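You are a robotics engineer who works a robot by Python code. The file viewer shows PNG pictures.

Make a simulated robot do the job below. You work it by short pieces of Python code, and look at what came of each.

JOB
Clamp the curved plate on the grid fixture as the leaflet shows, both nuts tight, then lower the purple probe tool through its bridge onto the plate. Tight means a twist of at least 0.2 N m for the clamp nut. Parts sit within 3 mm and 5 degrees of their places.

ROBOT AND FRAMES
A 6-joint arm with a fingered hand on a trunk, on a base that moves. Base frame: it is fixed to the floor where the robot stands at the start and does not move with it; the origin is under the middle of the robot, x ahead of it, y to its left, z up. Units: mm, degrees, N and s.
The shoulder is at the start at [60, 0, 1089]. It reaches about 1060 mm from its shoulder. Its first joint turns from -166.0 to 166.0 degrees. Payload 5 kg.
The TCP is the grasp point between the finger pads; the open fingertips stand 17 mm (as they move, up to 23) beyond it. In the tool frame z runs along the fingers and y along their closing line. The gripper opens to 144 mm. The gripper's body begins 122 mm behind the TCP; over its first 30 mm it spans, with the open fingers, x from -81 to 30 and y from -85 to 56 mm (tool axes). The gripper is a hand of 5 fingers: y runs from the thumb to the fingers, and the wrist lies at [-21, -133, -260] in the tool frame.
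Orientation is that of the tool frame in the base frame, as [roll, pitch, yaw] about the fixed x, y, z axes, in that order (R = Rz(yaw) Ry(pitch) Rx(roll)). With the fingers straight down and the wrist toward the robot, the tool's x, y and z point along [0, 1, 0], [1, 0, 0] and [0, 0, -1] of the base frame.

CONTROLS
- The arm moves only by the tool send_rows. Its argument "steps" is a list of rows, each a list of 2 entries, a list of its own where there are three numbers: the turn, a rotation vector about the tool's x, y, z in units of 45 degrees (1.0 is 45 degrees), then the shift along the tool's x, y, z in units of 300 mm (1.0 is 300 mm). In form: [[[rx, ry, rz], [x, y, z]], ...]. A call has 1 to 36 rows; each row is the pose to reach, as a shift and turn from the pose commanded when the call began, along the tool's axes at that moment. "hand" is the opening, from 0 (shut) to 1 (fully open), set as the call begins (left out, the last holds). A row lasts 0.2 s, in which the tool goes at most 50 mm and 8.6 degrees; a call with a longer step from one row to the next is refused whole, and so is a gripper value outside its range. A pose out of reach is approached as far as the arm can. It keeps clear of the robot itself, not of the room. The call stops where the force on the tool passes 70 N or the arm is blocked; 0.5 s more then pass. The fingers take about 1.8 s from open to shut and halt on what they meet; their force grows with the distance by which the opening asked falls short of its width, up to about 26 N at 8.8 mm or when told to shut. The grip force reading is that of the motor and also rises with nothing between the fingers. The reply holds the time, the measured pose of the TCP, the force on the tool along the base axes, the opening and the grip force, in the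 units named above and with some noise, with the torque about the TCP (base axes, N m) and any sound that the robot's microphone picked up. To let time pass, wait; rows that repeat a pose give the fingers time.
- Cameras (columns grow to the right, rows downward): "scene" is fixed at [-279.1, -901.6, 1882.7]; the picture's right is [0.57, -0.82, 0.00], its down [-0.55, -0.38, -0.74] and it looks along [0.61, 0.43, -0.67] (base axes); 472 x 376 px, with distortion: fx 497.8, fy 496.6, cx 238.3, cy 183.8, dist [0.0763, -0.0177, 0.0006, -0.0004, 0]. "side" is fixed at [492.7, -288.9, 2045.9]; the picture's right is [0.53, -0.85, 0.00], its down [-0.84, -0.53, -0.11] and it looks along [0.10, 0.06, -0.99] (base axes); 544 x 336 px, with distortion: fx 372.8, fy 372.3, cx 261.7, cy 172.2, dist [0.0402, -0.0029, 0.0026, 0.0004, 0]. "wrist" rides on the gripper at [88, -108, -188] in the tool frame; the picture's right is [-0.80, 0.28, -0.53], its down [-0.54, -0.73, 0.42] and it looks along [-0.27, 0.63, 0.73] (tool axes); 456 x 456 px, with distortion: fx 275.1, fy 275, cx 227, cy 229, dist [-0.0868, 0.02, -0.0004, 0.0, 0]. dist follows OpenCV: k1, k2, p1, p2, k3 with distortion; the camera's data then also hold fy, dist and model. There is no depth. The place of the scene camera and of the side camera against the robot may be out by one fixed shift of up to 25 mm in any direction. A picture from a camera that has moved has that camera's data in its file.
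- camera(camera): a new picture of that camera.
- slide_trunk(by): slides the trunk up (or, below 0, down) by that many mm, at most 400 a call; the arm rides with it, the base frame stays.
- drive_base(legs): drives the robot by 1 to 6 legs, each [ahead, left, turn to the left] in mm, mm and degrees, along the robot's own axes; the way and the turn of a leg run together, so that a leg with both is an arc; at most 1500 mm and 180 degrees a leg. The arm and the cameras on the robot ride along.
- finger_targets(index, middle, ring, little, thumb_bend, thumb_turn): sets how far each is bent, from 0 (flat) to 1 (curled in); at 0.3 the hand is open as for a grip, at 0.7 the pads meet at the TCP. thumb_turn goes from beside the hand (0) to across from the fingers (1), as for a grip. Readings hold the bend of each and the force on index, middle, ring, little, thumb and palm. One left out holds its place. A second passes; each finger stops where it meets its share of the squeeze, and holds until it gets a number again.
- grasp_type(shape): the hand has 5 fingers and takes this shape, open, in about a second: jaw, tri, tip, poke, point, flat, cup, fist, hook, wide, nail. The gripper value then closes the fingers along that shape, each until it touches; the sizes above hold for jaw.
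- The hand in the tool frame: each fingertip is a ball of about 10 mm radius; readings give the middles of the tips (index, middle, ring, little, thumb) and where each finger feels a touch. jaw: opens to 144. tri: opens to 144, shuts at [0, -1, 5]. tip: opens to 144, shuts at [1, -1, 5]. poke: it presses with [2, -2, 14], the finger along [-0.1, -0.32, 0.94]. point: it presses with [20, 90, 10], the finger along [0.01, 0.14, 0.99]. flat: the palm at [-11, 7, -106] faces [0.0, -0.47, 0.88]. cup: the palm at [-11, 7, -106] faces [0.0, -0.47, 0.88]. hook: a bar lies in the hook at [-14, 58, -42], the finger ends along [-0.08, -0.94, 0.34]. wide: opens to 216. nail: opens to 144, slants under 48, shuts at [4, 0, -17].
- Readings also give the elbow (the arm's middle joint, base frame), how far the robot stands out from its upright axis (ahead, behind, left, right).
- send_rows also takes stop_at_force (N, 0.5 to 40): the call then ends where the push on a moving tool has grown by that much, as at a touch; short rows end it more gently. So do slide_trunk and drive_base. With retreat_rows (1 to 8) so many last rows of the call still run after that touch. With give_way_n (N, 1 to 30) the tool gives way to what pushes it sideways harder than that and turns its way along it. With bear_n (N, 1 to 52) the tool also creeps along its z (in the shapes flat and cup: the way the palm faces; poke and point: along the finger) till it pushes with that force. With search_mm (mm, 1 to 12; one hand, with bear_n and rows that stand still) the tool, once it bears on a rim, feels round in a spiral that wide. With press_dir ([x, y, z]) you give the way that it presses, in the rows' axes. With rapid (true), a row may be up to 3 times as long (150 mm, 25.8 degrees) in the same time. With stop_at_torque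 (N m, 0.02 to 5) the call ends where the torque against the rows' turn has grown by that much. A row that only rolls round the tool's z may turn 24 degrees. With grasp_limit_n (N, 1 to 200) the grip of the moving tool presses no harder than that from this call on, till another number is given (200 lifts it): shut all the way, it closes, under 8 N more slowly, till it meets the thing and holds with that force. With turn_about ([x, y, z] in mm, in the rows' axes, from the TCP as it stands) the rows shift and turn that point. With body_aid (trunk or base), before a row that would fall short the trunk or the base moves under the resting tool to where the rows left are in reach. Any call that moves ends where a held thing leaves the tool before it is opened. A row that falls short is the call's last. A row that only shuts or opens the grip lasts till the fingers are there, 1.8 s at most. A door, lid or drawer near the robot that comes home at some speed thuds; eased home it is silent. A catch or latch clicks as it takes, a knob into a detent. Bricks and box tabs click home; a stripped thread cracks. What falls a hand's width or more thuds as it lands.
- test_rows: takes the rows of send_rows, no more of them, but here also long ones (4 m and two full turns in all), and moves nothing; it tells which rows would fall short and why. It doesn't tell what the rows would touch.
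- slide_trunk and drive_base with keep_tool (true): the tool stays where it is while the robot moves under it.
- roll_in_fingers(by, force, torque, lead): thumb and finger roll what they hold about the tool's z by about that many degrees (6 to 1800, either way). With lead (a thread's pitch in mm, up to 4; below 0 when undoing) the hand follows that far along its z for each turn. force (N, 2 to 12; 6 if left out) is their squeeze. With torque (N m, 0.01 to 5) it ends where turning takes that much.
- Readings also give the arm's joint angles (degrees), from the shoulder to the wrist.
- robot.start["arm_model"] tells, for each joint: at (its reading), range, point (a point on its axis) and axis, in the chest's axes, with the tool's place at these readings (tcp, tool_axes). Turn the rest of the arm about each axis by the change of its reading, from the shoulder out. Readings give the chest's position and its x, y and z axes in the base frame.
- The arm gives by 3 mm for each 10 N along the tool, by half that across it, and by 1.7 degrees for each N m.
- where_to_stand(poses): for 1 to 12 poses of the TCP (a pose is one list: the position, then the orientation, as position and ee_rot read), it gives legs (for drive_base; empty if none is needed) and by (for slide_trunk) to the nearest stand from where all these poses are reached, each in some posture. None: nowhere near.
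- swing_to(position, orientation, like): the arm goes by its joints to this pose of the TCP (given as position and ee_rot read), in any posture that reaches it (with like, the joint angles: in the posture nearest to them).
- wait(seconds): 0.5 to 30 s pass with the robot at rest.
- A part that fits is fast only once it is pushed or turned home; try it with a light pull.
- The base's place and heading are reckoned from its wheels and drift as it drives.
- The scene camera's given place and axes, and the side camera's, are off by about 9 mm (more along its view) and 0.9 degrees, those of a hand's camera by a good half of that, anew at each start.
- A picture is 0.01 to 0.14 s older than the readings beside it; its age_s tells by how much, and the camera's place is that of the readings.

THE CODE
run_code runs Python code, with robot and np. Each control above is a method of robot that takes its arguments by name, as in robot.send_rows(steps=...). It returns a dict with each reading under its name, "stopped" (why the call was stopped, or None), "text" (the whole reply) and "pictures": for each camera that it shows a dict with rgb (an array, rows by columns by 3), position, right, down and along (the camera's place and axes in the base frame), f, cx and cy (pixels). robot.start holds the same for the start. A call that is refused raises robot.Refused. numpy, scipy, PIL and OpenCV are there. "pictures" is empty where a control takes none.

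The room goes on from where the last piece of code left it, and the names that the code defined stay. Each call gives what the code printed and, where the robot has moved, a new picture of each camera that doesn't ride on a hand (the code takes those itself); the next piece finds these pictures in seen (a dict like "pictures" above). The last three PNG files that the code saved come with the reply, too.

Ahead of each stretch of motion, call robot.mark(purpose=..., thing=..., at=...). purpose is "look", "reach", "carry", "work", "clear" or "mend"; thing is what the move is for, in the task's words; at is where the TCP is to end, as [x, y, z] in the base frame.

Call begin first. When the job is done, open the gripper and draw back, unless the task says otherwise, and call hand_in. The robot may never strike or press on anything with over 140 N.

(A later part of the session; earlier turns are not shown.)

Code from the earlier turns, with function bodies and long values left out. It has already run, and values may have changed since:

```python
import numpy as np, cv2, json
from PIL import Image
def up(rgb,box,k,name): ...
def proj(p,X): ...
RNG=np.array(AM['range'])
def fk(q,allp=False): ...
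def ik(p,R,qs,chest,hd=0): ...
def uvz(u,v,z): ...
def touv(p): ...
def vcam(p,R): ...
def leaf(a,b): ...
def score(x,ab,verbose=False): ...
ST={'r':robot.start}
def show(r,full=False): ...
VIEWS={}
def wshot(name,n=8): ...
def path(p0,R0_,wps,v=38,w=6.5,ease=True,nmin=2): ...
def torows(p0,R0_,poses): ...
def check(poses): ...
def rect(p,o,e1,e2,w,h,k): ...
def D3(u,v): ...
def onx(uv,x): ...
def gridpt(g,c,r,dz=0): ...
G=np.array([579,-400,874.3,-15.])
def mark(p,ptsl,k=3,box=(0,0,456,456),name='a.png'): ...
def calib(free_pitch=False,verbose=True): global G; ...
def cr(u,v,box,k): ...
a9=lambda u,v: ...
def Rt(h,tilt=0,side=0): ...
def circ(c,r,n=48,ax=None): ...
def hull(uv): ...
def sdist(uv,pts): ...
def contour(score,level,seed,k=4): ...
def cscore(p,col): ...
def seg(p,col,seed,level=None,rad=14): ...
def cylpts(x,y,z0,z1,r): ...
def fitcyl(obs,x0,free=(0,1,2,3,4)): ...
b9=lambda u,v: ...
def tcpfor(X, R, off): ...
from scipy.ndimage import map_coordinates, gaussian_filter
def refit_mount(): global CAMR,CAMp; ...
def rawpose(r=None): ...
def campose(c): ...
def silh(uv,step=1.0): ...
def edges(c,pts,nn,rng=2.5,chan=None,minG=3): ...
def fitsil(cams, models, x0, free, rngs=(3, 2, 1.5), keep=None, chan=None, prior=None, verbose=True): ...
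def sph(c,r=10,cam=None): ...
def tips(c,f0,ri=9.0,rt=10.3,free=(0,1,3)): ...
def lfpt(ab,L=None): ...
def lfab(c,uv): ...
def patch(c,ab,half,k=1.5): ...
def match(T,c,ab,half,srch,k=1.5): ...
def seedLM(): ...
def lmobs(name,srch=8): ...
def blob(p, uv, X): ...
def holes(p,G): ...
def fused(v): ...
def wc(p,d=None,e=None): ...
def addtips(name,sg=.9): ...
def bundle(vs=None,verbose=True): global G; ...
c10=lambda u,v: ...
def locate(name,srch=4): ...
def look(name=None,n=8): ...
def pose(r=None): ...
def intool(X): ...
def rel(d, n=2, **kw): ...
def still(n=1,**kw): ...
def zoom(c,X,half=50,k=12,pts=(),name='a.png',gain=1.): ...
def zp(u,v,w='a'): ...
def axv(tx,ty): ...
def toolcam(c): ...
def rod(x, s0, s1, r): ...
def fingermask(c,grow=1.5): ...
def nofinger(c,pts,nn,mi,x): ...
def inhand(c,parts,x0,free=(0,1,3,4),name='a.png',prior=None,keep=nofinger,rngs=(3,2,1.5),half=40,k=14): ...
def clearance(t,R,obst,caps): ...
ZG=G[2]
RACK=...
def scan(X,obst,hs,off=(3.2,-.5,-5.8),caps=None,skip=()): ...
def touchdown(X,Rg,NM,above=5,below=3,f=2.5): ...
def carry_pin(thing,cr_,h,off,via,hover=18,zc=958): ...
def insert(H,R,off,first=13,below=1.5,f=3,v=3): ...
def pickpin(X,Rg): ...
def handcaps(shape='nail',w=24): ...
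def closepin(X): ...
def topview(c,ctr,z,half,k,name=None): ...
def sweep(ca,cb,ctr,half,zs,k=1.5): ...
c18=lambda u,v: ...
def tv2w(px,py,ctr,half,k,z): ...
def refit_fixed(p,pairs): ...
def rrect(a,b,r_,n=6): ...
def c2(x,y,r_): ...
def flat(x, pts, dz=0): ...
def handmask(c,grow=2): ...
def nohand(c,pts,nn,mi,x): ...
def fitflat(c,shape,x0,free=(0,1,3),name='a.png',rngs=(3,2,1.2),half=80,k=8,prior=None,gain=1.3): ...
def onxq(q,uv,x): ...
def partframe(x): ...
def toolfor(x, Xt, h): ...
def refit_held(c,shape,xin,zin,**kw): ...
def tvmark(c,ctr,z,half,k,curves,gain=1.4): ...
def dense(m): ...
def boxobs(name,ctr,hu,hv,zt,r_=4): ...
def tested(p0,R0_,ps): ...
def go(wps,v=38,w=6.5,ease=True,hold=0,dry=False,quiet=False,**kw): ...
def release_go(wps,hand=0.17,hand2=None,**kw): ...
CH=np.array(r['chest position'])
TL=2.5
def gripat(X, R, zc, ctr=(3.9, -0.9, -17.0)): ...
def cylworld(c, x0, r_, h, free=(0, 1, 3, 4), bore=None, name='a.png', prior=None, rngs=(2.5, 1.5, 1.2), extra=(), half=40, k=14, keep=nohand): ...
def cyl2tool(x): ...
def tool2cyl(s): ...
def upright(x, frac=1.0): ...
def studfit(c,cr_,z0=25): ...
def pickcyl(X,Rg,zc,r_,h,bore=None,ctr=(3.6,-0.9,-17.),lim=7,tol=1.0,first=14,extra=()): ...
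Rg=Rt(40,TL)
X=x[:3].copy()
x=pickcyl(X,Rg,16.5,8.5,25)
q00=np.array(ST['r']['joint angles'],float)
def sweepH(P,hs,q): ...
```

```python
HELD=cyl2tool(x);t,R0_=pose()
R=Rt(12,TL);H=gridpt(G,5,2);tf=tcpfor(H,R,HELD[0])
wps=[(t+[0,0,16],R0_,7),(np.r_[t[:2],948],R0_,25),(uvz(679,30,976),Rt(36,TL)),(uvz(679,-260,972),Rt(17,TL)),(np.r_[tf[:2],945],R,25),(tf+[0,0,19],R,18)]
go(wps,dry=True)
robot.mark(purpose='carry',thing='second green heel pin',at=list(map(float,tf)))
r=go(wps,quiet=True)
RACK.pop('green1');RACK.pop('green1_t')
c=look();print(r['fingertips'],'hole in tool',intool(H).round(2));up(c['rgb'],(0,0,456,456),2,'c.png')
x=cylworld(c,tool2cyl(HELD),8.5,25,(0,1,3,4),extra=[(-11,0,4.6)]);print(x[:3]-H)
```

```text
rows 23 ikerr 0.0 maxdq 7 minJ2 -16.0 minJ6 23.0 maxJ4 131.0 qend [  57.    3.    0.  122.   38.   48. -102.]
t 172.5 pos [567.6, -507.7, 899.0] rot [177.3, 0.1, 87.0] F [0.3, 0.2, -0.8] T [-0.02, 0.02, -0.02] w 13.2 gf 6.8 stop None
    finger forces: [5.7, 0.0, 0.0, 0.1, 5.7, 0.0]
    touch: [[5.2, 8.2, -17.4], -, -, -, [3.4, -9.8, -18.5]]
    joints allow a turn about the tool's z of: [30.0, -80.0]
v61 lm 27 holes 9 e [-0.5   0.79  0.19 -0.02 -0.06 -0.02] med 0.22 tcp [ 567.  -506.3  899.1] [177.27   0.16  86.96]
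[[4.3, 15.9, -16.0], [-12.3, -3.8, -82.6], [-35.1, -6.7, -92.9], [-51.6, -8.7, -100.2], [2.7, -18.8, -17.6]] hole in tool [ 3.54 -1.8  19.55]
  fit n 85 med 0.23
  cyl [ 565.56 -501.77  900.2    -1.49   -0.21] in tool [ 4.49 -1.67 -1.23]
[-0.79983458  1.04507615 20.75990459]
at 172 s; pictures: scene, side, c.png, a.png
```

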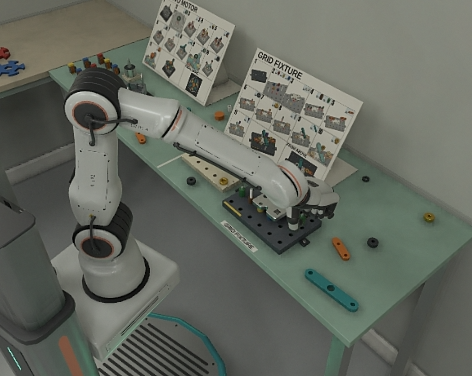

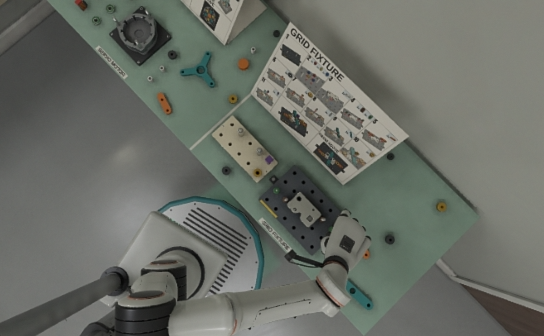

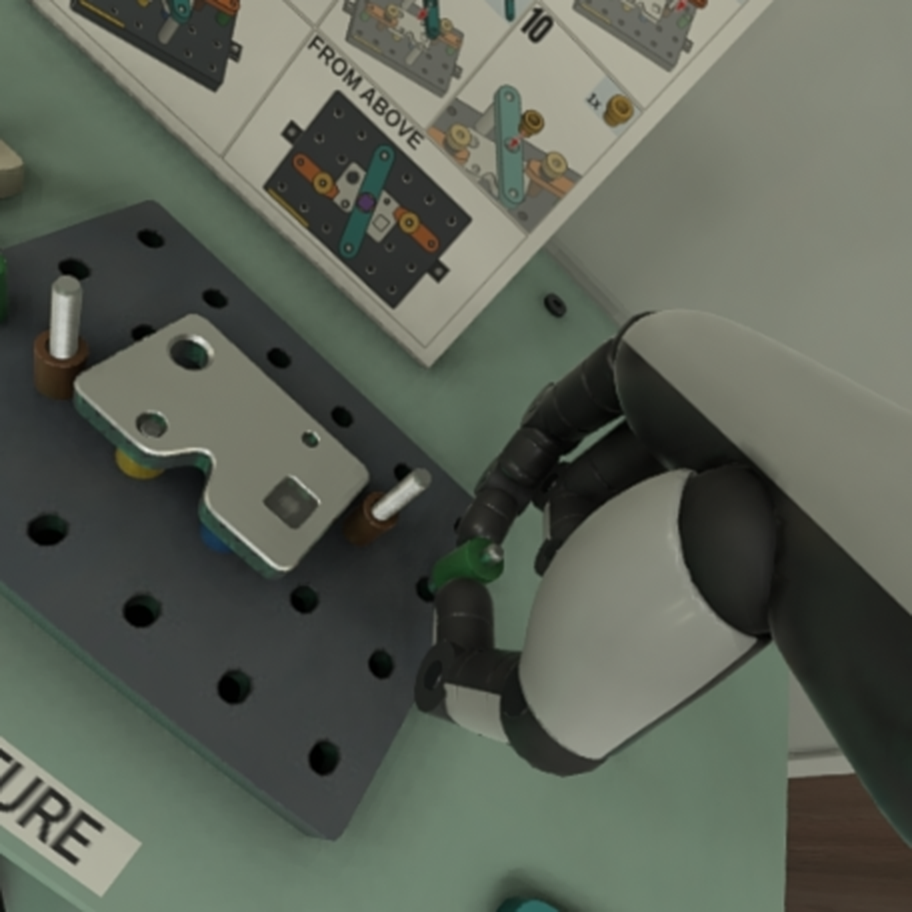

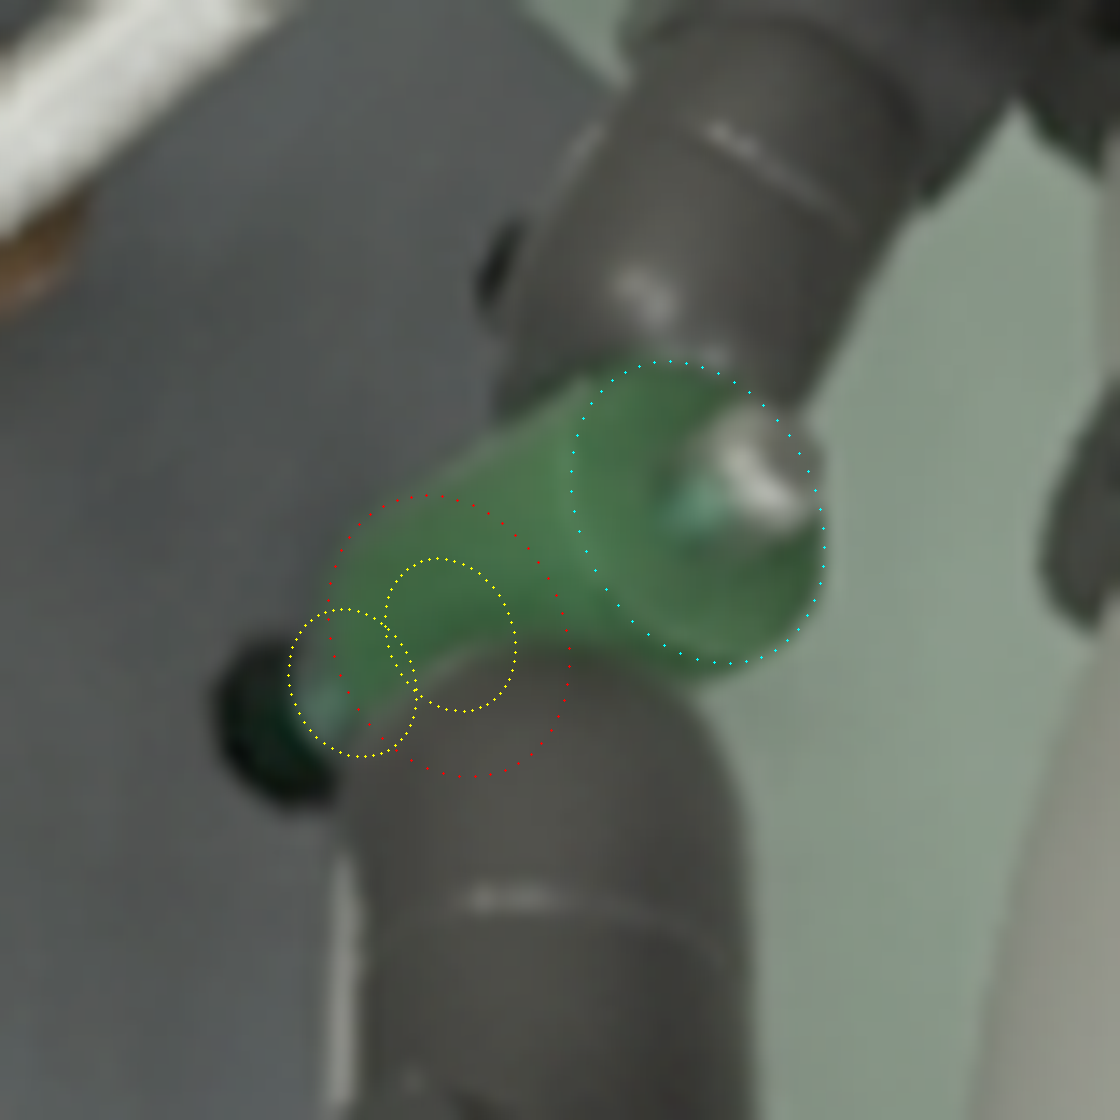

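```python
HELD=cyl2tool(x);Ru=upright(x,.5)
c=insert(H,Ru,HELD[0],first=13,below=1.5,f=3,v=3.5)
x=cylworld(c,tool2cyl(HELD),8.5,25,(0,1,3,4));print(x[:3]-H)
```

```text
t 174.0 pos [566.3, -507.7, 890.4] rot [178.4, 0.2, 86.9] F [-0.6, -0.5, 0.7] T [0.03, -0.01, 0.07] w 13.3 gf 6.9 stop stopped in row 5: the force on the tool changed by as much as was asked; the commanded pose now lies on the row's line, as far along as the tool got
    finger forces: [6.5, 0.0, 0.0, 0.0, 6.5, 0.0]
    touch: [[5.0, 7.7, -16.8], -, -, -, [3.3, -10.3, -18.0]]
    joints allow a turn about the tool's z of: [20.0, -80.0]
    stopped in row 5: the force on the tool changed by as much as was asked; the commanded pose now lies on the row's line, as far along as the tool got
v62 lm 24 holes 8 e [ 0.6   1.3  -0.19 -0.03 -0.06  0.04] med 0.24 tcp [ 566.9 -507.1  890.2] [178.31   0.2   86.94]
[[4.3, 15.9, -16.0], [-12.3, -3.8, -82.6], [-35.6, -5.9, -92.8], [-53.2, -7.6, -100.3], [3.6, -18.2, -18.1]] target in tool [ 4.27 -1.07 10.68]
  fit n 52 med 0.16
  cyl [ 565.95 -501.85  891.33   -0.21   -1.68] in tool [ 5.17 -1.19 -1.22]
[-0.41421189  0.96719022 11.88897873]
at 174 s; pictures: scene, side, a.png
```

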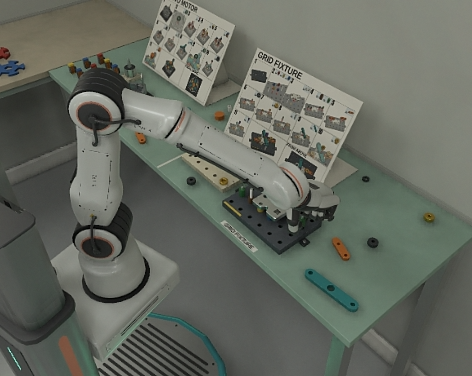

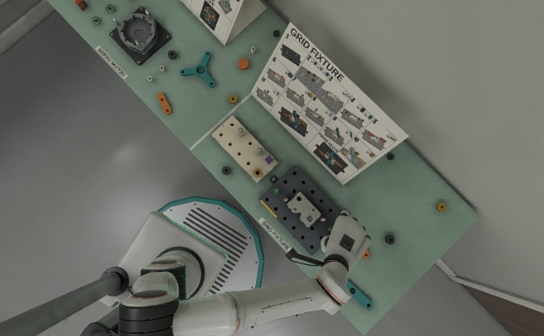

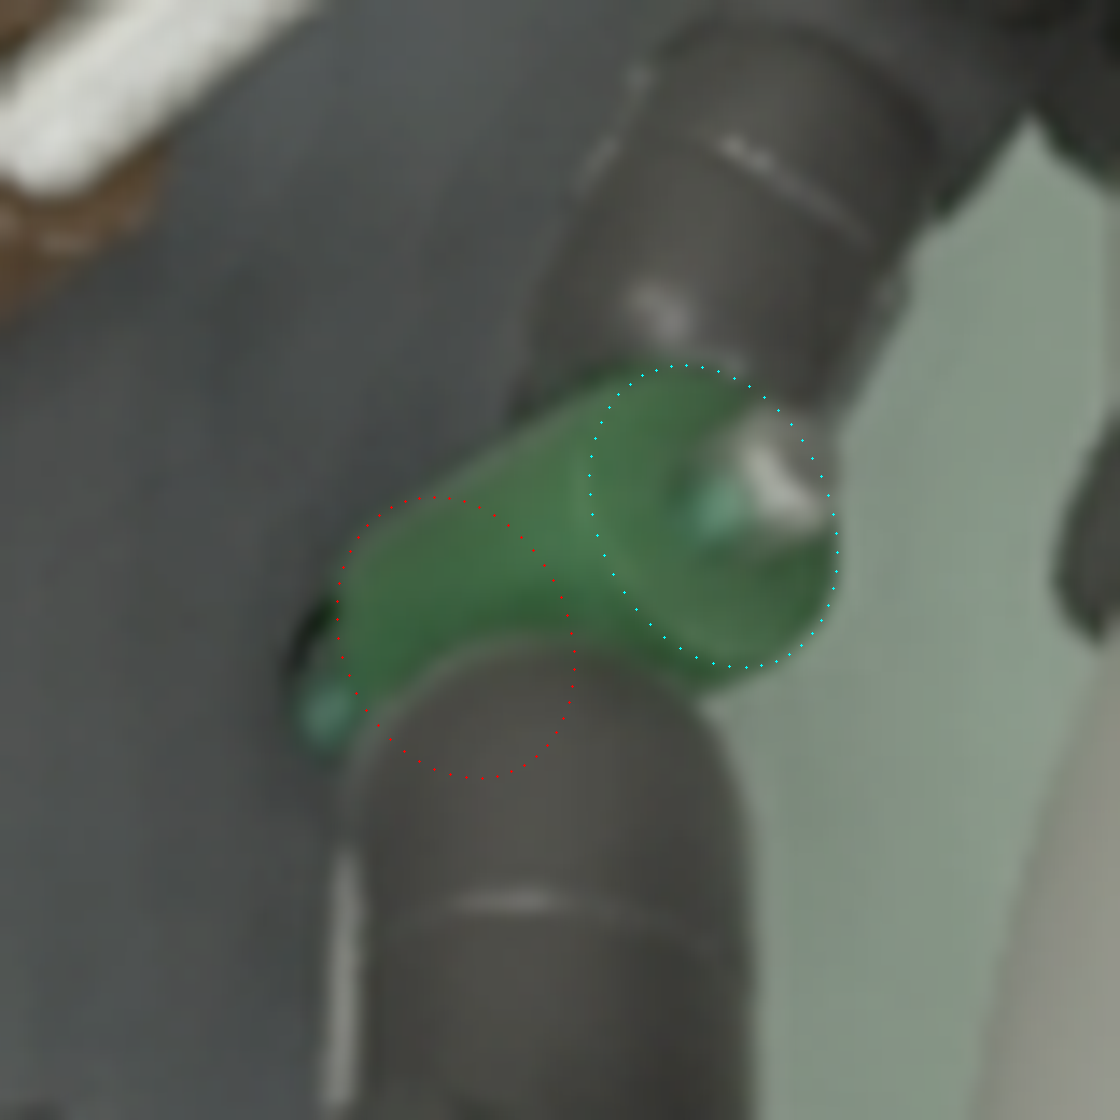

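```python
HELD=cyl2tool(x);t,R=pose()
d=np.array([0.45,-1.3,0])
r=go([(t+d+[0,0,.2],R,1.4),(t+d+[0,0,-13.3],R,3.5)],ease=False,stop_at_force=3.5,quiet=True)
c=look();x=cylworld(c,tool2cyl(HELD),8.5,25,(0,1,3,4));print(x[:3]-H)
```

```text
t 175.3 pos [567.8, -507.8, 890.7] rot [178.4, 0.2, 86.9] F [-0.4, 0.3, 0.2] T [0.01, -0.03, 0.0] w 13.2 gf 6.4 stop stopped in row 4: the force on the tool changed by as much as was asked; the commanded pose now lies on the row's line, as far along as the tool got
    finger forces: [5.8, 0.0, 0.0, 0.0, 5.8, 0.1]
    touch: [[4.9, 8.4, -17.1], -, -, -, [3.8, -10.0, -17.4]]
    joints allow a turn about the tool's z of: [20.0, -80.0]
    stopped in row 4: the force on the tool changed by as much as was asked; the commanded pose now lies on the row's line, as far along as the tool got
v63 lm 24 holes 9 e [-0.21  0.76 -1.06 -0.03 -0.06  0.05] med 0.26 tcp [ 567.6 -508.   889.3] [178.33   0.21  86.94]
  fit n 58 med 0.15
  cyl [ 566.79 -503.11  890.45    0.86   -1.31] in tool [ 4.82 -1.03 -1.22]
[ 0.42453225 -0.29336381 11.00530617]
at 175 s; pictures: scene, side, a.png
```

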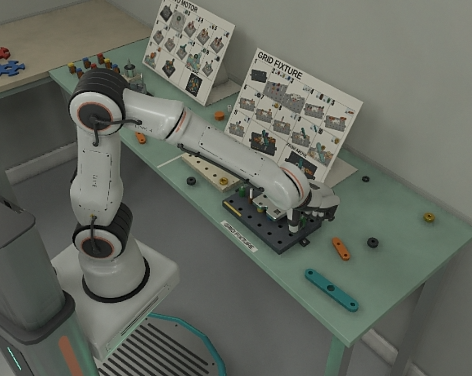

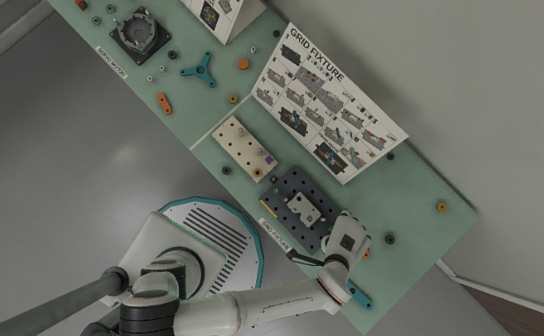

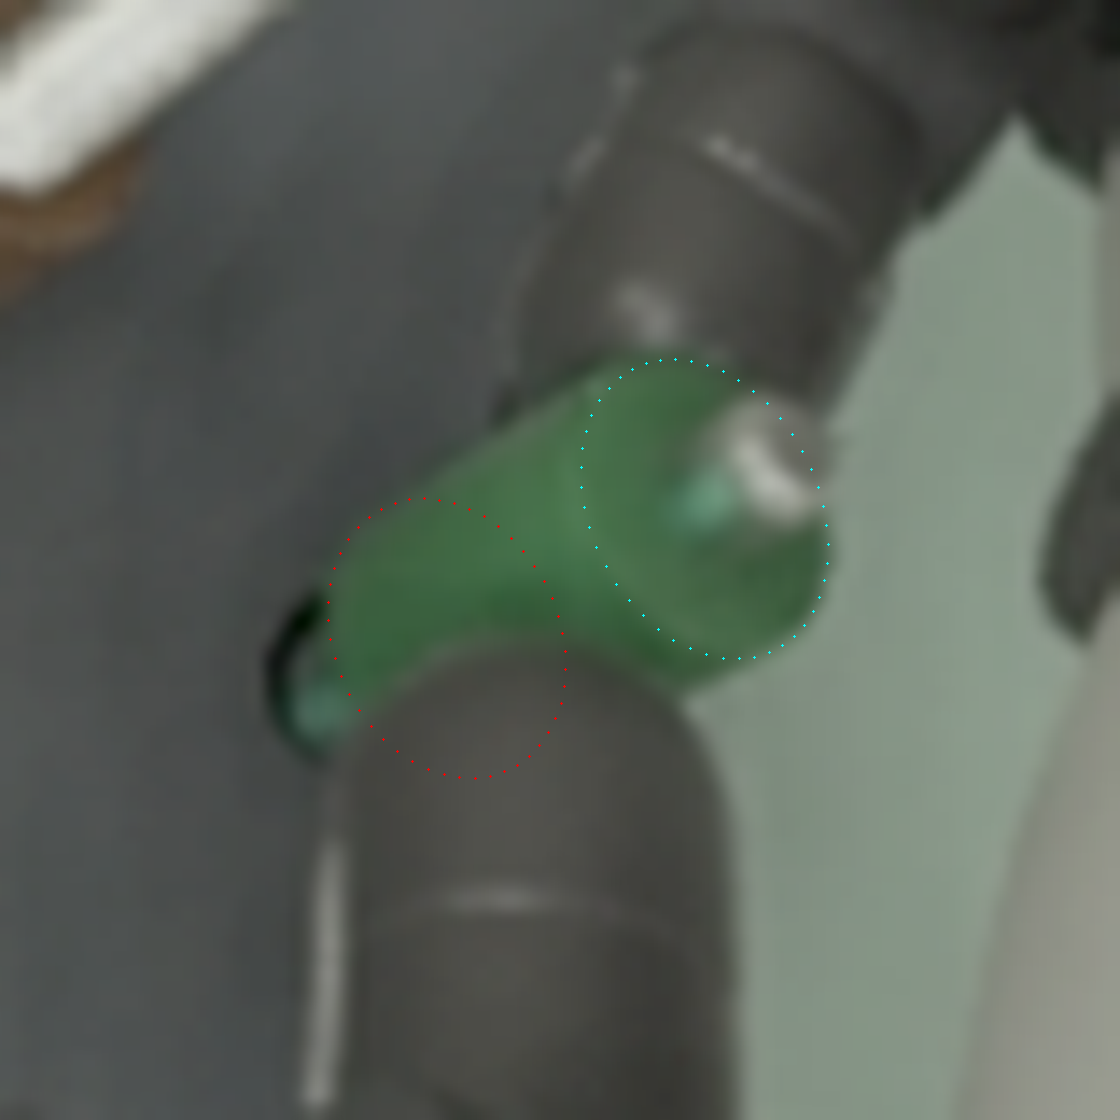

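```python
c=look(n=16)
x=cylworld(c,tool2cyl(HELD),8.5,25,(0,1,3,4),name=None)
a=axv(x[3],x[4]);pb=x[:3]-a*(x[2]-ZG)
print('peg at surface',pb-H)
ims=[]
for nm in ('v61','v62','v64'):
    cc=wc(VIEWS[nm]);zoom(cc,H,16,22,[circ(H,5.0)],'a.png',2.0);ims.append(np.array(Image.open('a.png')))
Image.fromarray(np.concatenate(ims,1)).save('a.png')
ims=[]
for nm in ('v56',):
    cc=wc(VIEWS[nm]);zoom(cc,gridpt(G,0,1),16,22,[circ(gridpt(G,0,1),5.0)],'b.png',2.0);ims.append(np.array(Image.open('b.png')))
for cr_ in ((5,1),(4,1)):
    cc=c;zoom(cc,gridpt(G,*cr_),16,22,[circ(gridpt(G,*cr_),5.0)],'b.png',2.0);ims.append(np.array(Image.open('b.png')))
Image.fromarray(np.concatenate(ims,1)).save('b.png')
print(proj(c,H+[1,0,0])-proj(c,H),proj(c,H+[0,1,0])-proj(c,H),proj(c,H+[0,0,1])-proj(c,H))
```

```text
v64 lm 24 holes 9 e [-0.21  0.76 -1.06 -0.03 -0.06  0.05] med 0.26 tcp [ 567.6 -508.   889.3] [178.33   0.21  86.94]
  fit n 58 med 0.16
  cyl [ 566.75 -503.04  890.45    0.94   -1.48] in tool [ 4.88 -1.08 -1.22]
peg at surface [0.21370085 0.04331353 0.44451067]
[[ 0.29250973 -1.02099668]] [[-0.95323393 -0.50901581]] [[ 0.61038612 -0.31432972]]
at 175 s; pictures: none, as the robot has not moved
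```

View a.png

```text
The path a.png is not an absolute path, it should start with `/`. Maybe you meant /a.png?
```

```python
import os;print(os.getcwd())
Image.open('a.png').copy().save('d.png');Image.open('b.png').copy().save('e.png')
```

```text
/workdir/runs/start0
at 175 s; pictures: none, as the robot has not moved
```

View /workdir/runs/start0/d.png

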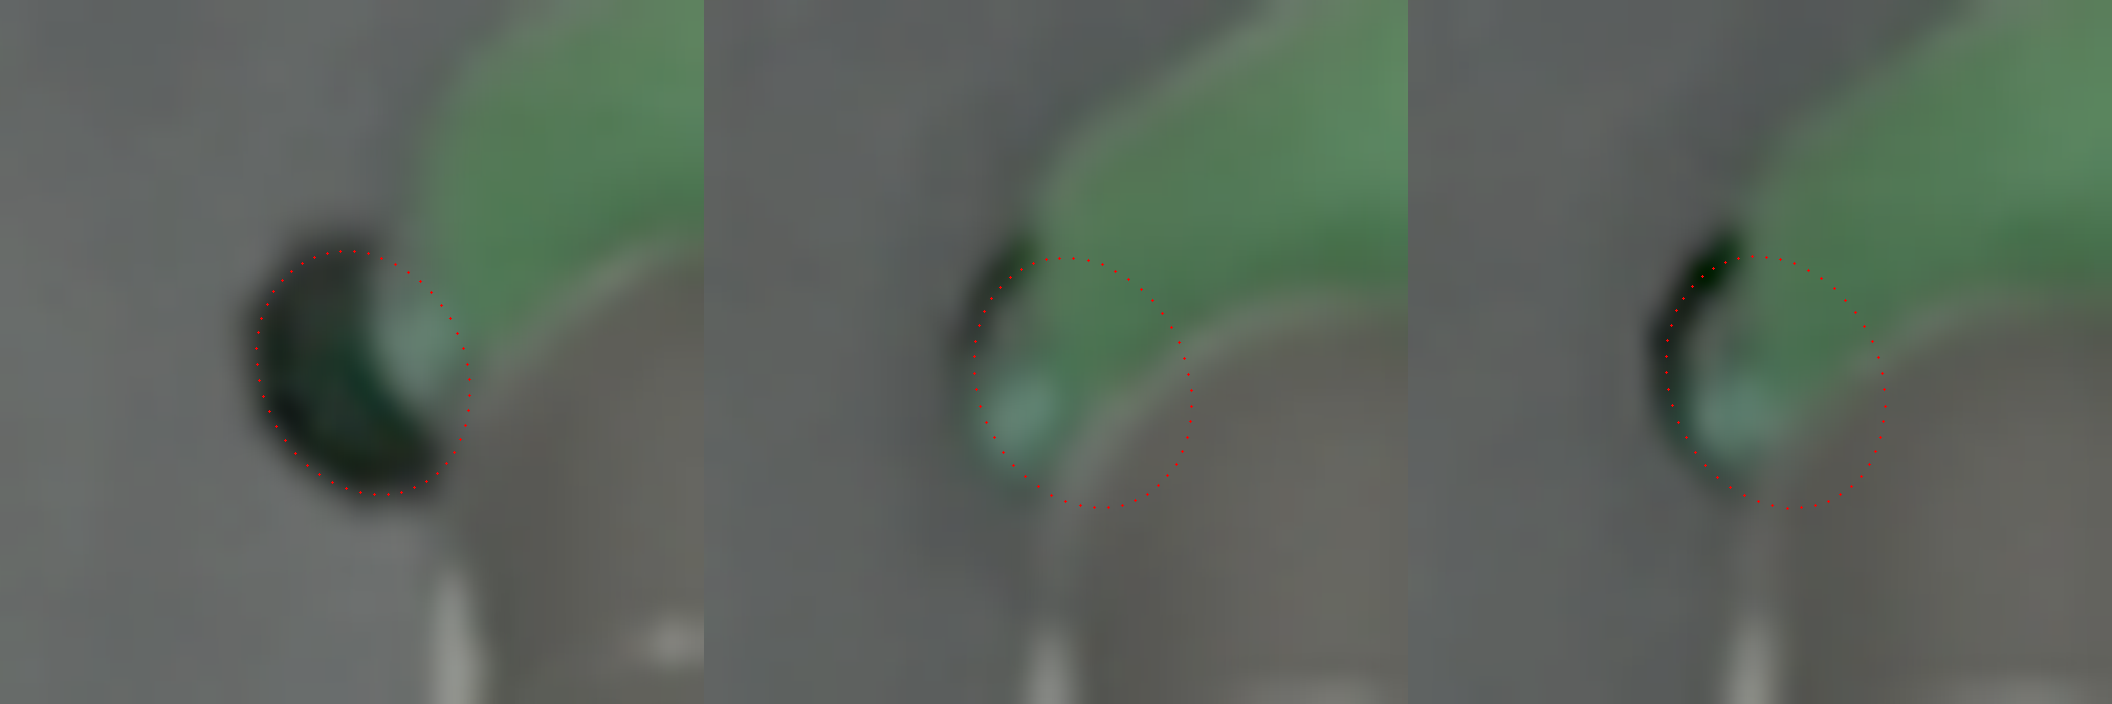

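View /workdir/runs/start0/e.png

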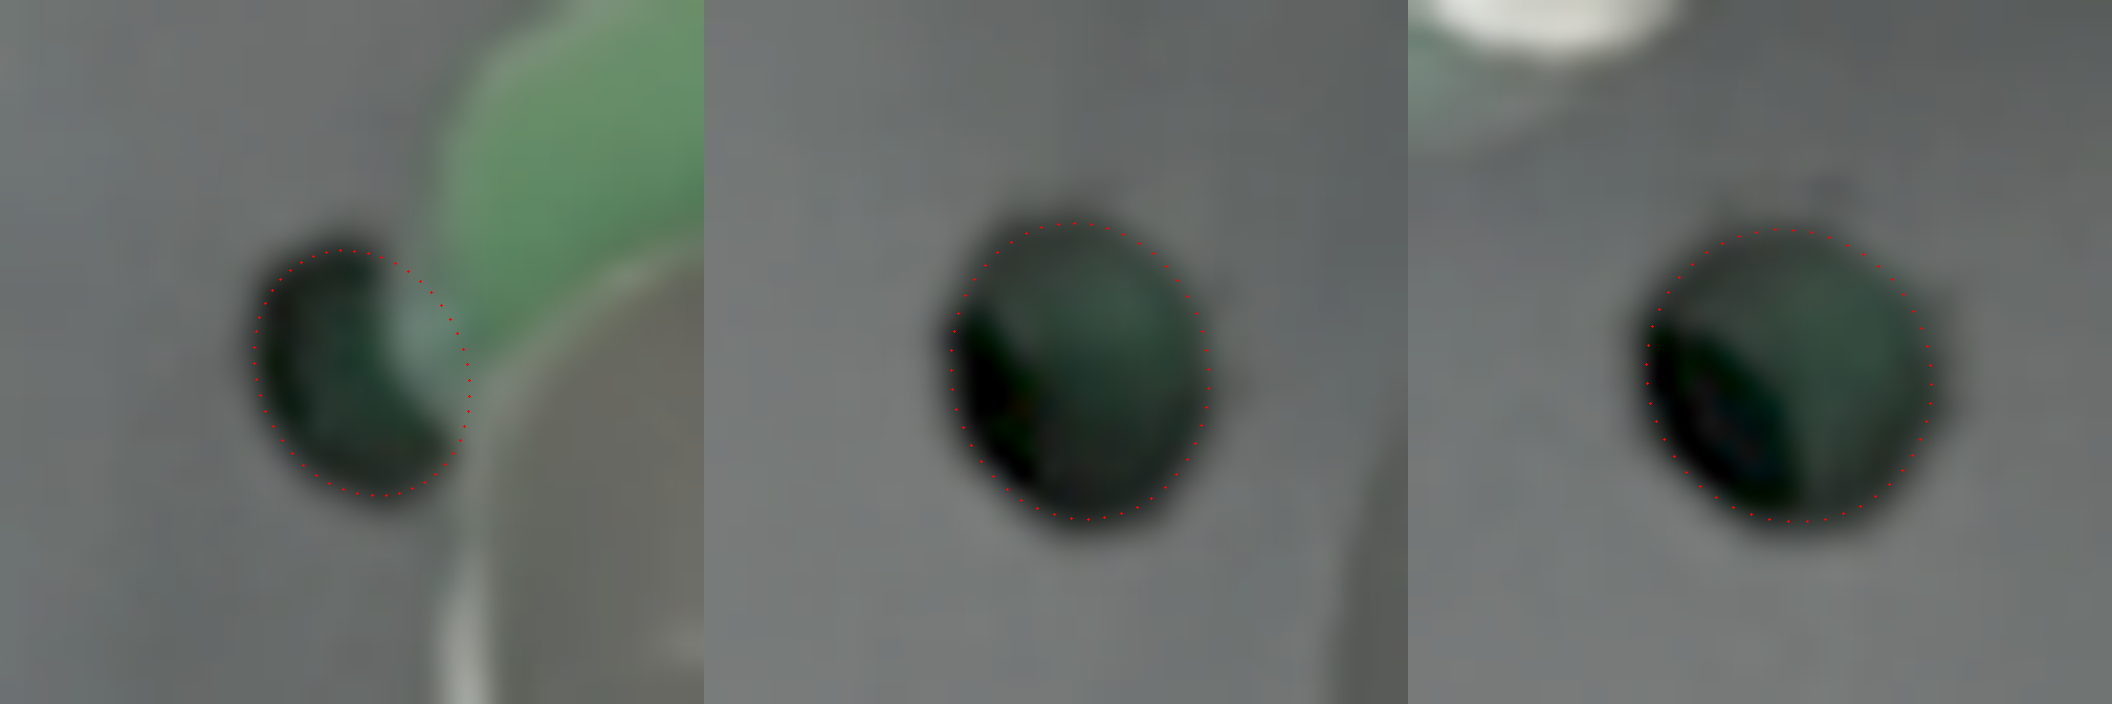

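```python
t,R=pose()
d=np.array([0.15,0.85,0])
r=go([(t+d+[0,0,.2],R,1.0),(t+d+[0,0,-12.6],R,3.3)],ease=False,stop_at_force=3.5,quiet=True)
c=look();x=cylworld(c,tool2cyl(HELD),8.5,25,(0,1,3,4));print(x[:3]-H)
zoom(c,H,16,22,[circ(H,5.3)],'b.png',2.0)
```

```text
t 176.7 pos [567.9, -507.3, 888.1] rot [178.4, 0.2, 86.9] F [-0.2, 0.8, 1.5] T [0.01, 0.01, 0.02] w 13.3 gf 6.7 stop stopped in row 4: the force on the tool changed by as much as was asked; the commanded pose now lies on the row's line, as far along as the tool got
    finger forces: [6.3, 0.1, 0.1, 0.1, 6.0, 0.0]
    touch: [[5.0, 7.3, -17.0], -, -, -, [4.4, -10.5, -18.5]]
    joints allow a turn about the tool's z of: [20.0, -80.0]
    stopped in row 4: the force on the tool changed by as much as was asked; the commanded pose now lies on the row's line, as far along as the tool got
v65 lm 24 holes 8 e [ 0.14  0.23  0.76 -0.01 -0.09  0.09] med 0.21 tcp [ 567.7 -507.8  889. ] [178.28   0.23  86.94]
  fit n 57 med 0.12
  cyl [ 567.38 -503.5   890.18   -0.1     0.27] in tool [ 4.26 -0.46 -1.2 ]
[ 1.01506188 -0.69092582 10.73576368]
at 177 s; pictures: scene, side, a.png, b.png
```

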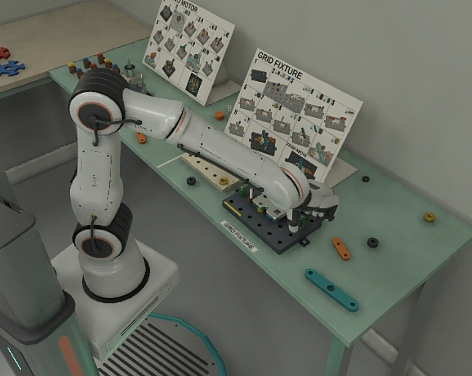

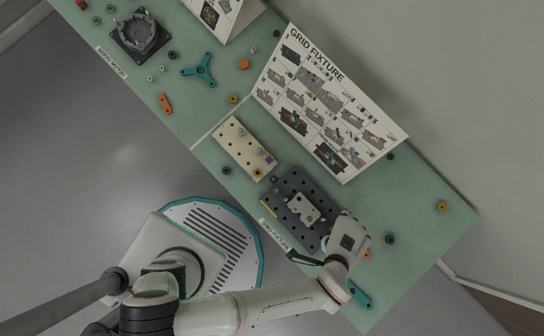

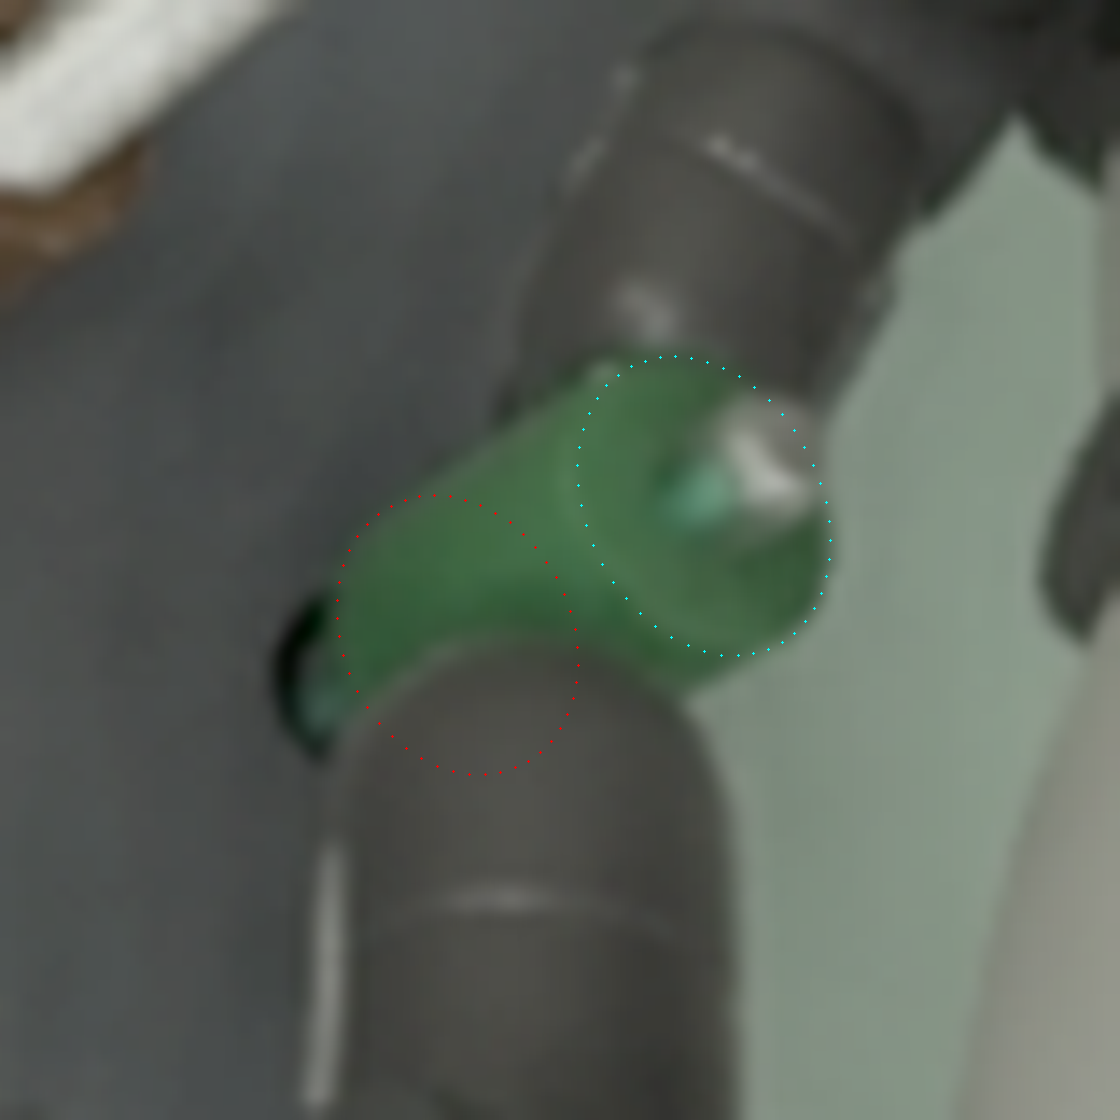

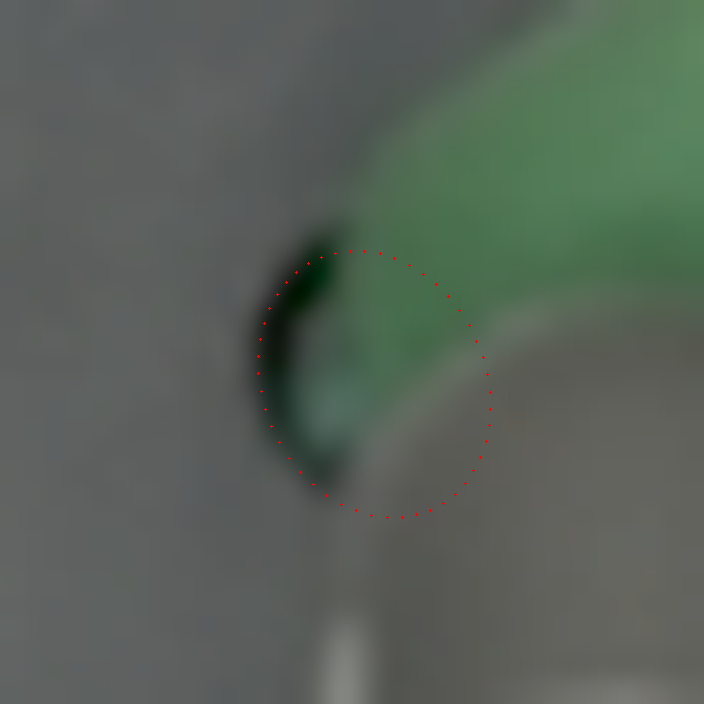

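```python
HELD=cyl2tool(x);t,R=pose()
d=np.array([-0.15,0.8,0])
rows=[[[0,0,0],list(map(float,R.T@np.array(p_)/300))] for p_ in ([0,0,1.6],d+[0,0,1.8],d+[0,0,1.0],d+[0,0,-1.5],d+[0,0,-5],d+[0,0,-9],d+[0,0,-12.5])]
r=show(robot.send_rows(steps=rows,stop_at_force=4))
c=look();x=cylworld(c,tool2cyl(HELD),8.5,25,(0,1,3,4));print(x[:3]-H)
zoom(c,H,16,22,[circ(H,5.3)],'b.png',2.0)
```

```text
t 178.3 pos [567.9, -506.8, 887.6] rot [178.4, 0.2, 86.9] F [0.2, -0.4, -1.3] T [-0.02, 0.0, -0.02] w 12.4 gf 7.0 stop stopped in row 6: the force on the tool changed by as much as was asked; the commanded pose now lies on the row's line, as far along as the tool got
    finger forces: [5.4, 0.0, 0.1, 0.1, 5.4, 0.0]
    touch: [[5.7, 6.3, -17.1], -, -, -, [4.3, -9.4, -16.8]]
    joints allow a turn about the tool's z of: [20.0, -80.0]
    stopped in row 6: the force on the tool changed by as much as was asked; the commanded pose now lies on the row's line, as far along as the tool got
v66 lm 24 holes 8 e [ 0.16  0.32  0.75  0.   -0.08  0.09] med 0.25 tcp [ 567.7 -507.2  888.5] [178.3    0.21  86.94]
  fit n 65 med 0.13
  cyl [ 566.95 -502.73  889.65    0.92   -2.32] in tool [ 4.4  -0.91 -1.21]
[ 0.58292507  0.08773615 10.21011554]
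at 178 s; pictures: scene, side, a.png, b.png
```

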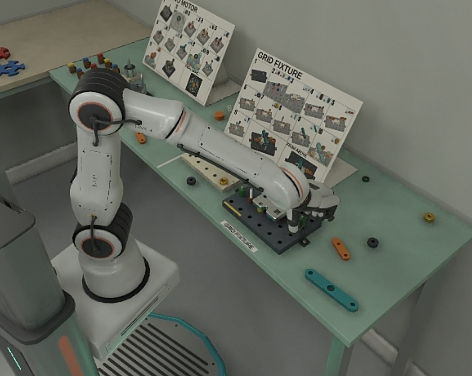

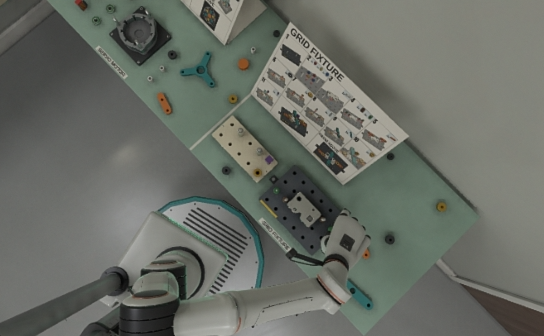

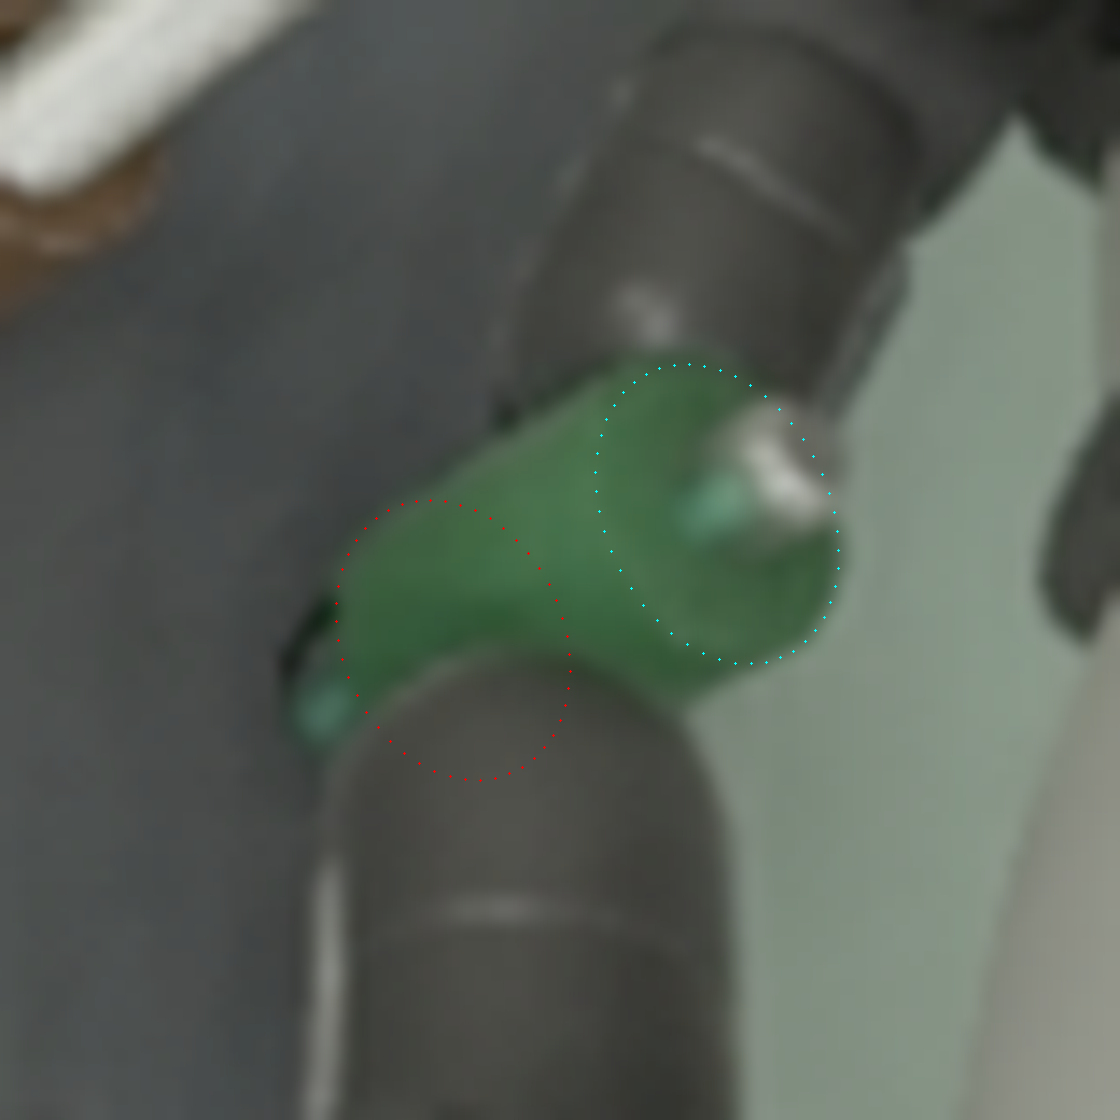

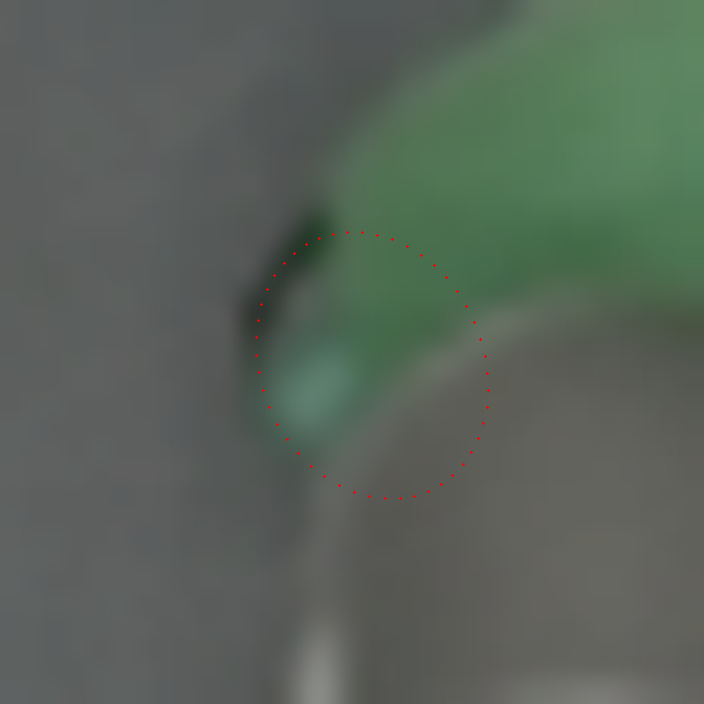

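```python
c=look(n=16)
def gaps(cc,H,angs,r0=2.8,r1=7.0):
    g=cc['rgb'].astype(float).mean(2);out=[]
    rr=np.arange(r0,r1,.1)
    for a in angs:
        P_=H+np.outer(rr,[np.cos(np.radians(a)),np.sin(np.radians(a)),0]);uv=proj(cc,P_)
        I=map_coordinates(g,[uv[:,1],uv[:,0]],order=3)
        out.append(I)
    return rr,np.array(out)
angs=[30,50,70,90,110,130,150,170]
np.set_printoptions(linewidth=200)
for nm in ('v61','v62','v64','v65','v67'):
    rr,I=gaps(wc(VIEWS[nm]),H,angs);print(nm)
    for a,i in zip(angs,I): print(a,i[::3].round().astype(int))
print(rr[::3])
```

```text
v67 lm 24 holes 7 e [ 0.16  0.32  0.77 -0.   -0.07  0.09] med 0.26 tcp [ 567.7 -507.2  888.5] [178.31   0.21  86.94]
v61
30 [11 10 10  9  9  9 10 11 14 18 22 27 31 34]
50 [10 10  9  9  9  9  9 11 14 18 23 28 32 36]
70 [ 9  9  9  8  8  8  9 12 17 24 31 37 41 42]
90 [ 7  7  6  5  5  5  6  9 13 18 24 30 35 38]
110 [ 6  6  5  4  4  5  7 11 16 21 27 33 36 39]
130 [ 6  6  5  4  3  3  5  9 14 20 26 32 36 39]
150 [ 6  6  5  4  3  3  5 10 16 23 30 36 40 42]
170 [ 6  6  5  4  4  5  8 13 20 27 34 40 44 45]
v62
30 [36 36 36 36 36 35 35 34 34 34 35 35 36 36]
50 [34 34 33 32 29 26 21 16 12 11 13 16 20 24]
70 [31 30 29 28 25 21 15 11  9 10 14 20 24 28]
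90 [30 30 29 28 26 22 17 13 12 14 18 23 26 28]
110 [37 35 33 31 29 27 25 22 20 19 19 21 23 26]
130 [49 48 48 47 45 42 38 34 31 27 25 24 24 25]
150 [46 47 46 46 45 44 42 39 36 32 29 28 27 27]
170 [36 35 35 33 32 31 30 28 27 26 26 27 28 29]
v64
30 [33 33 32 32 31 29 27 26 24 23 23 24 26 28]
50 [30 28 25 21 16 10  5  2  2  4  9 15 21 26]
70 [27 26 24 19 14  8  4  2  4  9 16 22 27 29]
90 [29 29 27 23 16 10  5  4  5 10 16 23 27 30]
110 [32 30 27 22 16 11  7  6  7 12 19 25 29 31]
130 [41 41 39 34 28 20 14 11 11 13 17 22 26 29]
150 [45 44 43 40 36 30 24 20 18 20 23 26 29 30]
170 [39 36 33 30 27 24 21 20 20 22 24 26 28 29]
v65
30 [29 28 28 27 26 25 24 23 22 20 19 20 22 24]
50 [24 22 19 14 10  6  4  2  2  4  9 15 21 25]
70 [23 21 17 12  7  3  1  1  4  9 16 22 27 30]
90 [22 19 15 10  6  2  1  2  5 11 17 24 28 30]
110 [23 19 15 11  7  3  2  4  7 12 18 24 29 32]
130 [30 27 23 18 13  9  6  6 10 15 20 25 28 30]
150 [33 31 28 24 19 15 13 13 15 20 24 28 30 31]
170 [27 23 20 18 16 15 14 15 18 21 25 28 29 30]
v67
30 [32 32 32 32 32 32 31 30 30 30 30 31 31 32]
50 [31 31 31 29 26 21 16 12  9  9 11 15 19 22]
70 [28 29 30 29 27 22 16 12 11 13 18 22 26 28]
90 [29 28 28 27 24 20 15 12 10 11 15 20 24 27]
110 [36 33 31 29 27 25 22 19 16 16 18 23 27 29]
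130 [47 46 45 43 41 38 35 32 28 25 24 24 25 27]
150 [44 45 44 43 41 39 35 32 29 27 26 26 27 28]
170 [35 35 35 35 34 34 33 33 33 33 32 32 31 30]
[2.8 3.1 3.4 3.7 4.  4.3 4.6 4.9 5.2 5.5 5.8 6.1 6.4 6.7]
at 178 s; pictures: none, as the robot has not moved
```

```python
t,R=pose()
d=np.array([1.0,0.2,0])
rows=[[[0,0,0],list(map(float,R.T@np.array(p_)/300))] for p_ in ([0,0,1.3],d+[0,0,1.5],d+[0,0,.8],d+[0,0,-1.5],d+[0,0,-5],d+[0,0,-9.5],d+[0,0,-13.5])]
r=show(robot.send_rows(steps=rows,stop_at_force=3))
c=look();x=cylworld(c,tool2cyl(HELD),8.5,25,(0,1,3,4));print(x[:3]-H)
zoom(c,H,16,22,[circ(H,5.3)],'b.png',2.0)
```

```text
t 180.6 pos [568.9, -506.0, 878.2] rot [178.4, 0.2, 86.9] F [0.9, -1.0, 0.9] T [0.03, -0.02, 0.0] w 12.3 gf 7.3 stop stopped in row 7: the force on the tool changed by as much as was asked; the commanded pose now lies on the row's line, as far along as the tool got
    finger forces: [6.5, 0.0, 0.0, 0.0, 6.4, 0.0]
    touch: [[5.5, 8.1, -17.1], -, -, -, [2.6, -10.6, -16.8]]
    joints allow a turn about the tool's z of: [20.0, -80.0]
    stopped in row 7: the force on the tool changed by as much as was asked; the commanded pose now lies on the row's line, as far along as the tool got
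v68 lm 23 holes 7 e [ 0.3  -0.01 -0.6  -0.03 -0.09  0.02] med 0.22 tcp [ 568.8 -506.6  876.9] [178.3    0.21  86.93]
  fit n 58 med 0.39
  cyl [ 567.77 -502.12  878.12    0.25   -4.1 ] in tool [ 4.4  -1.23 -1.22]
[ 1.40885933  0.68884944 -1.32663066]
at 181 s; pictures: scene, side, a.png, b.png
```

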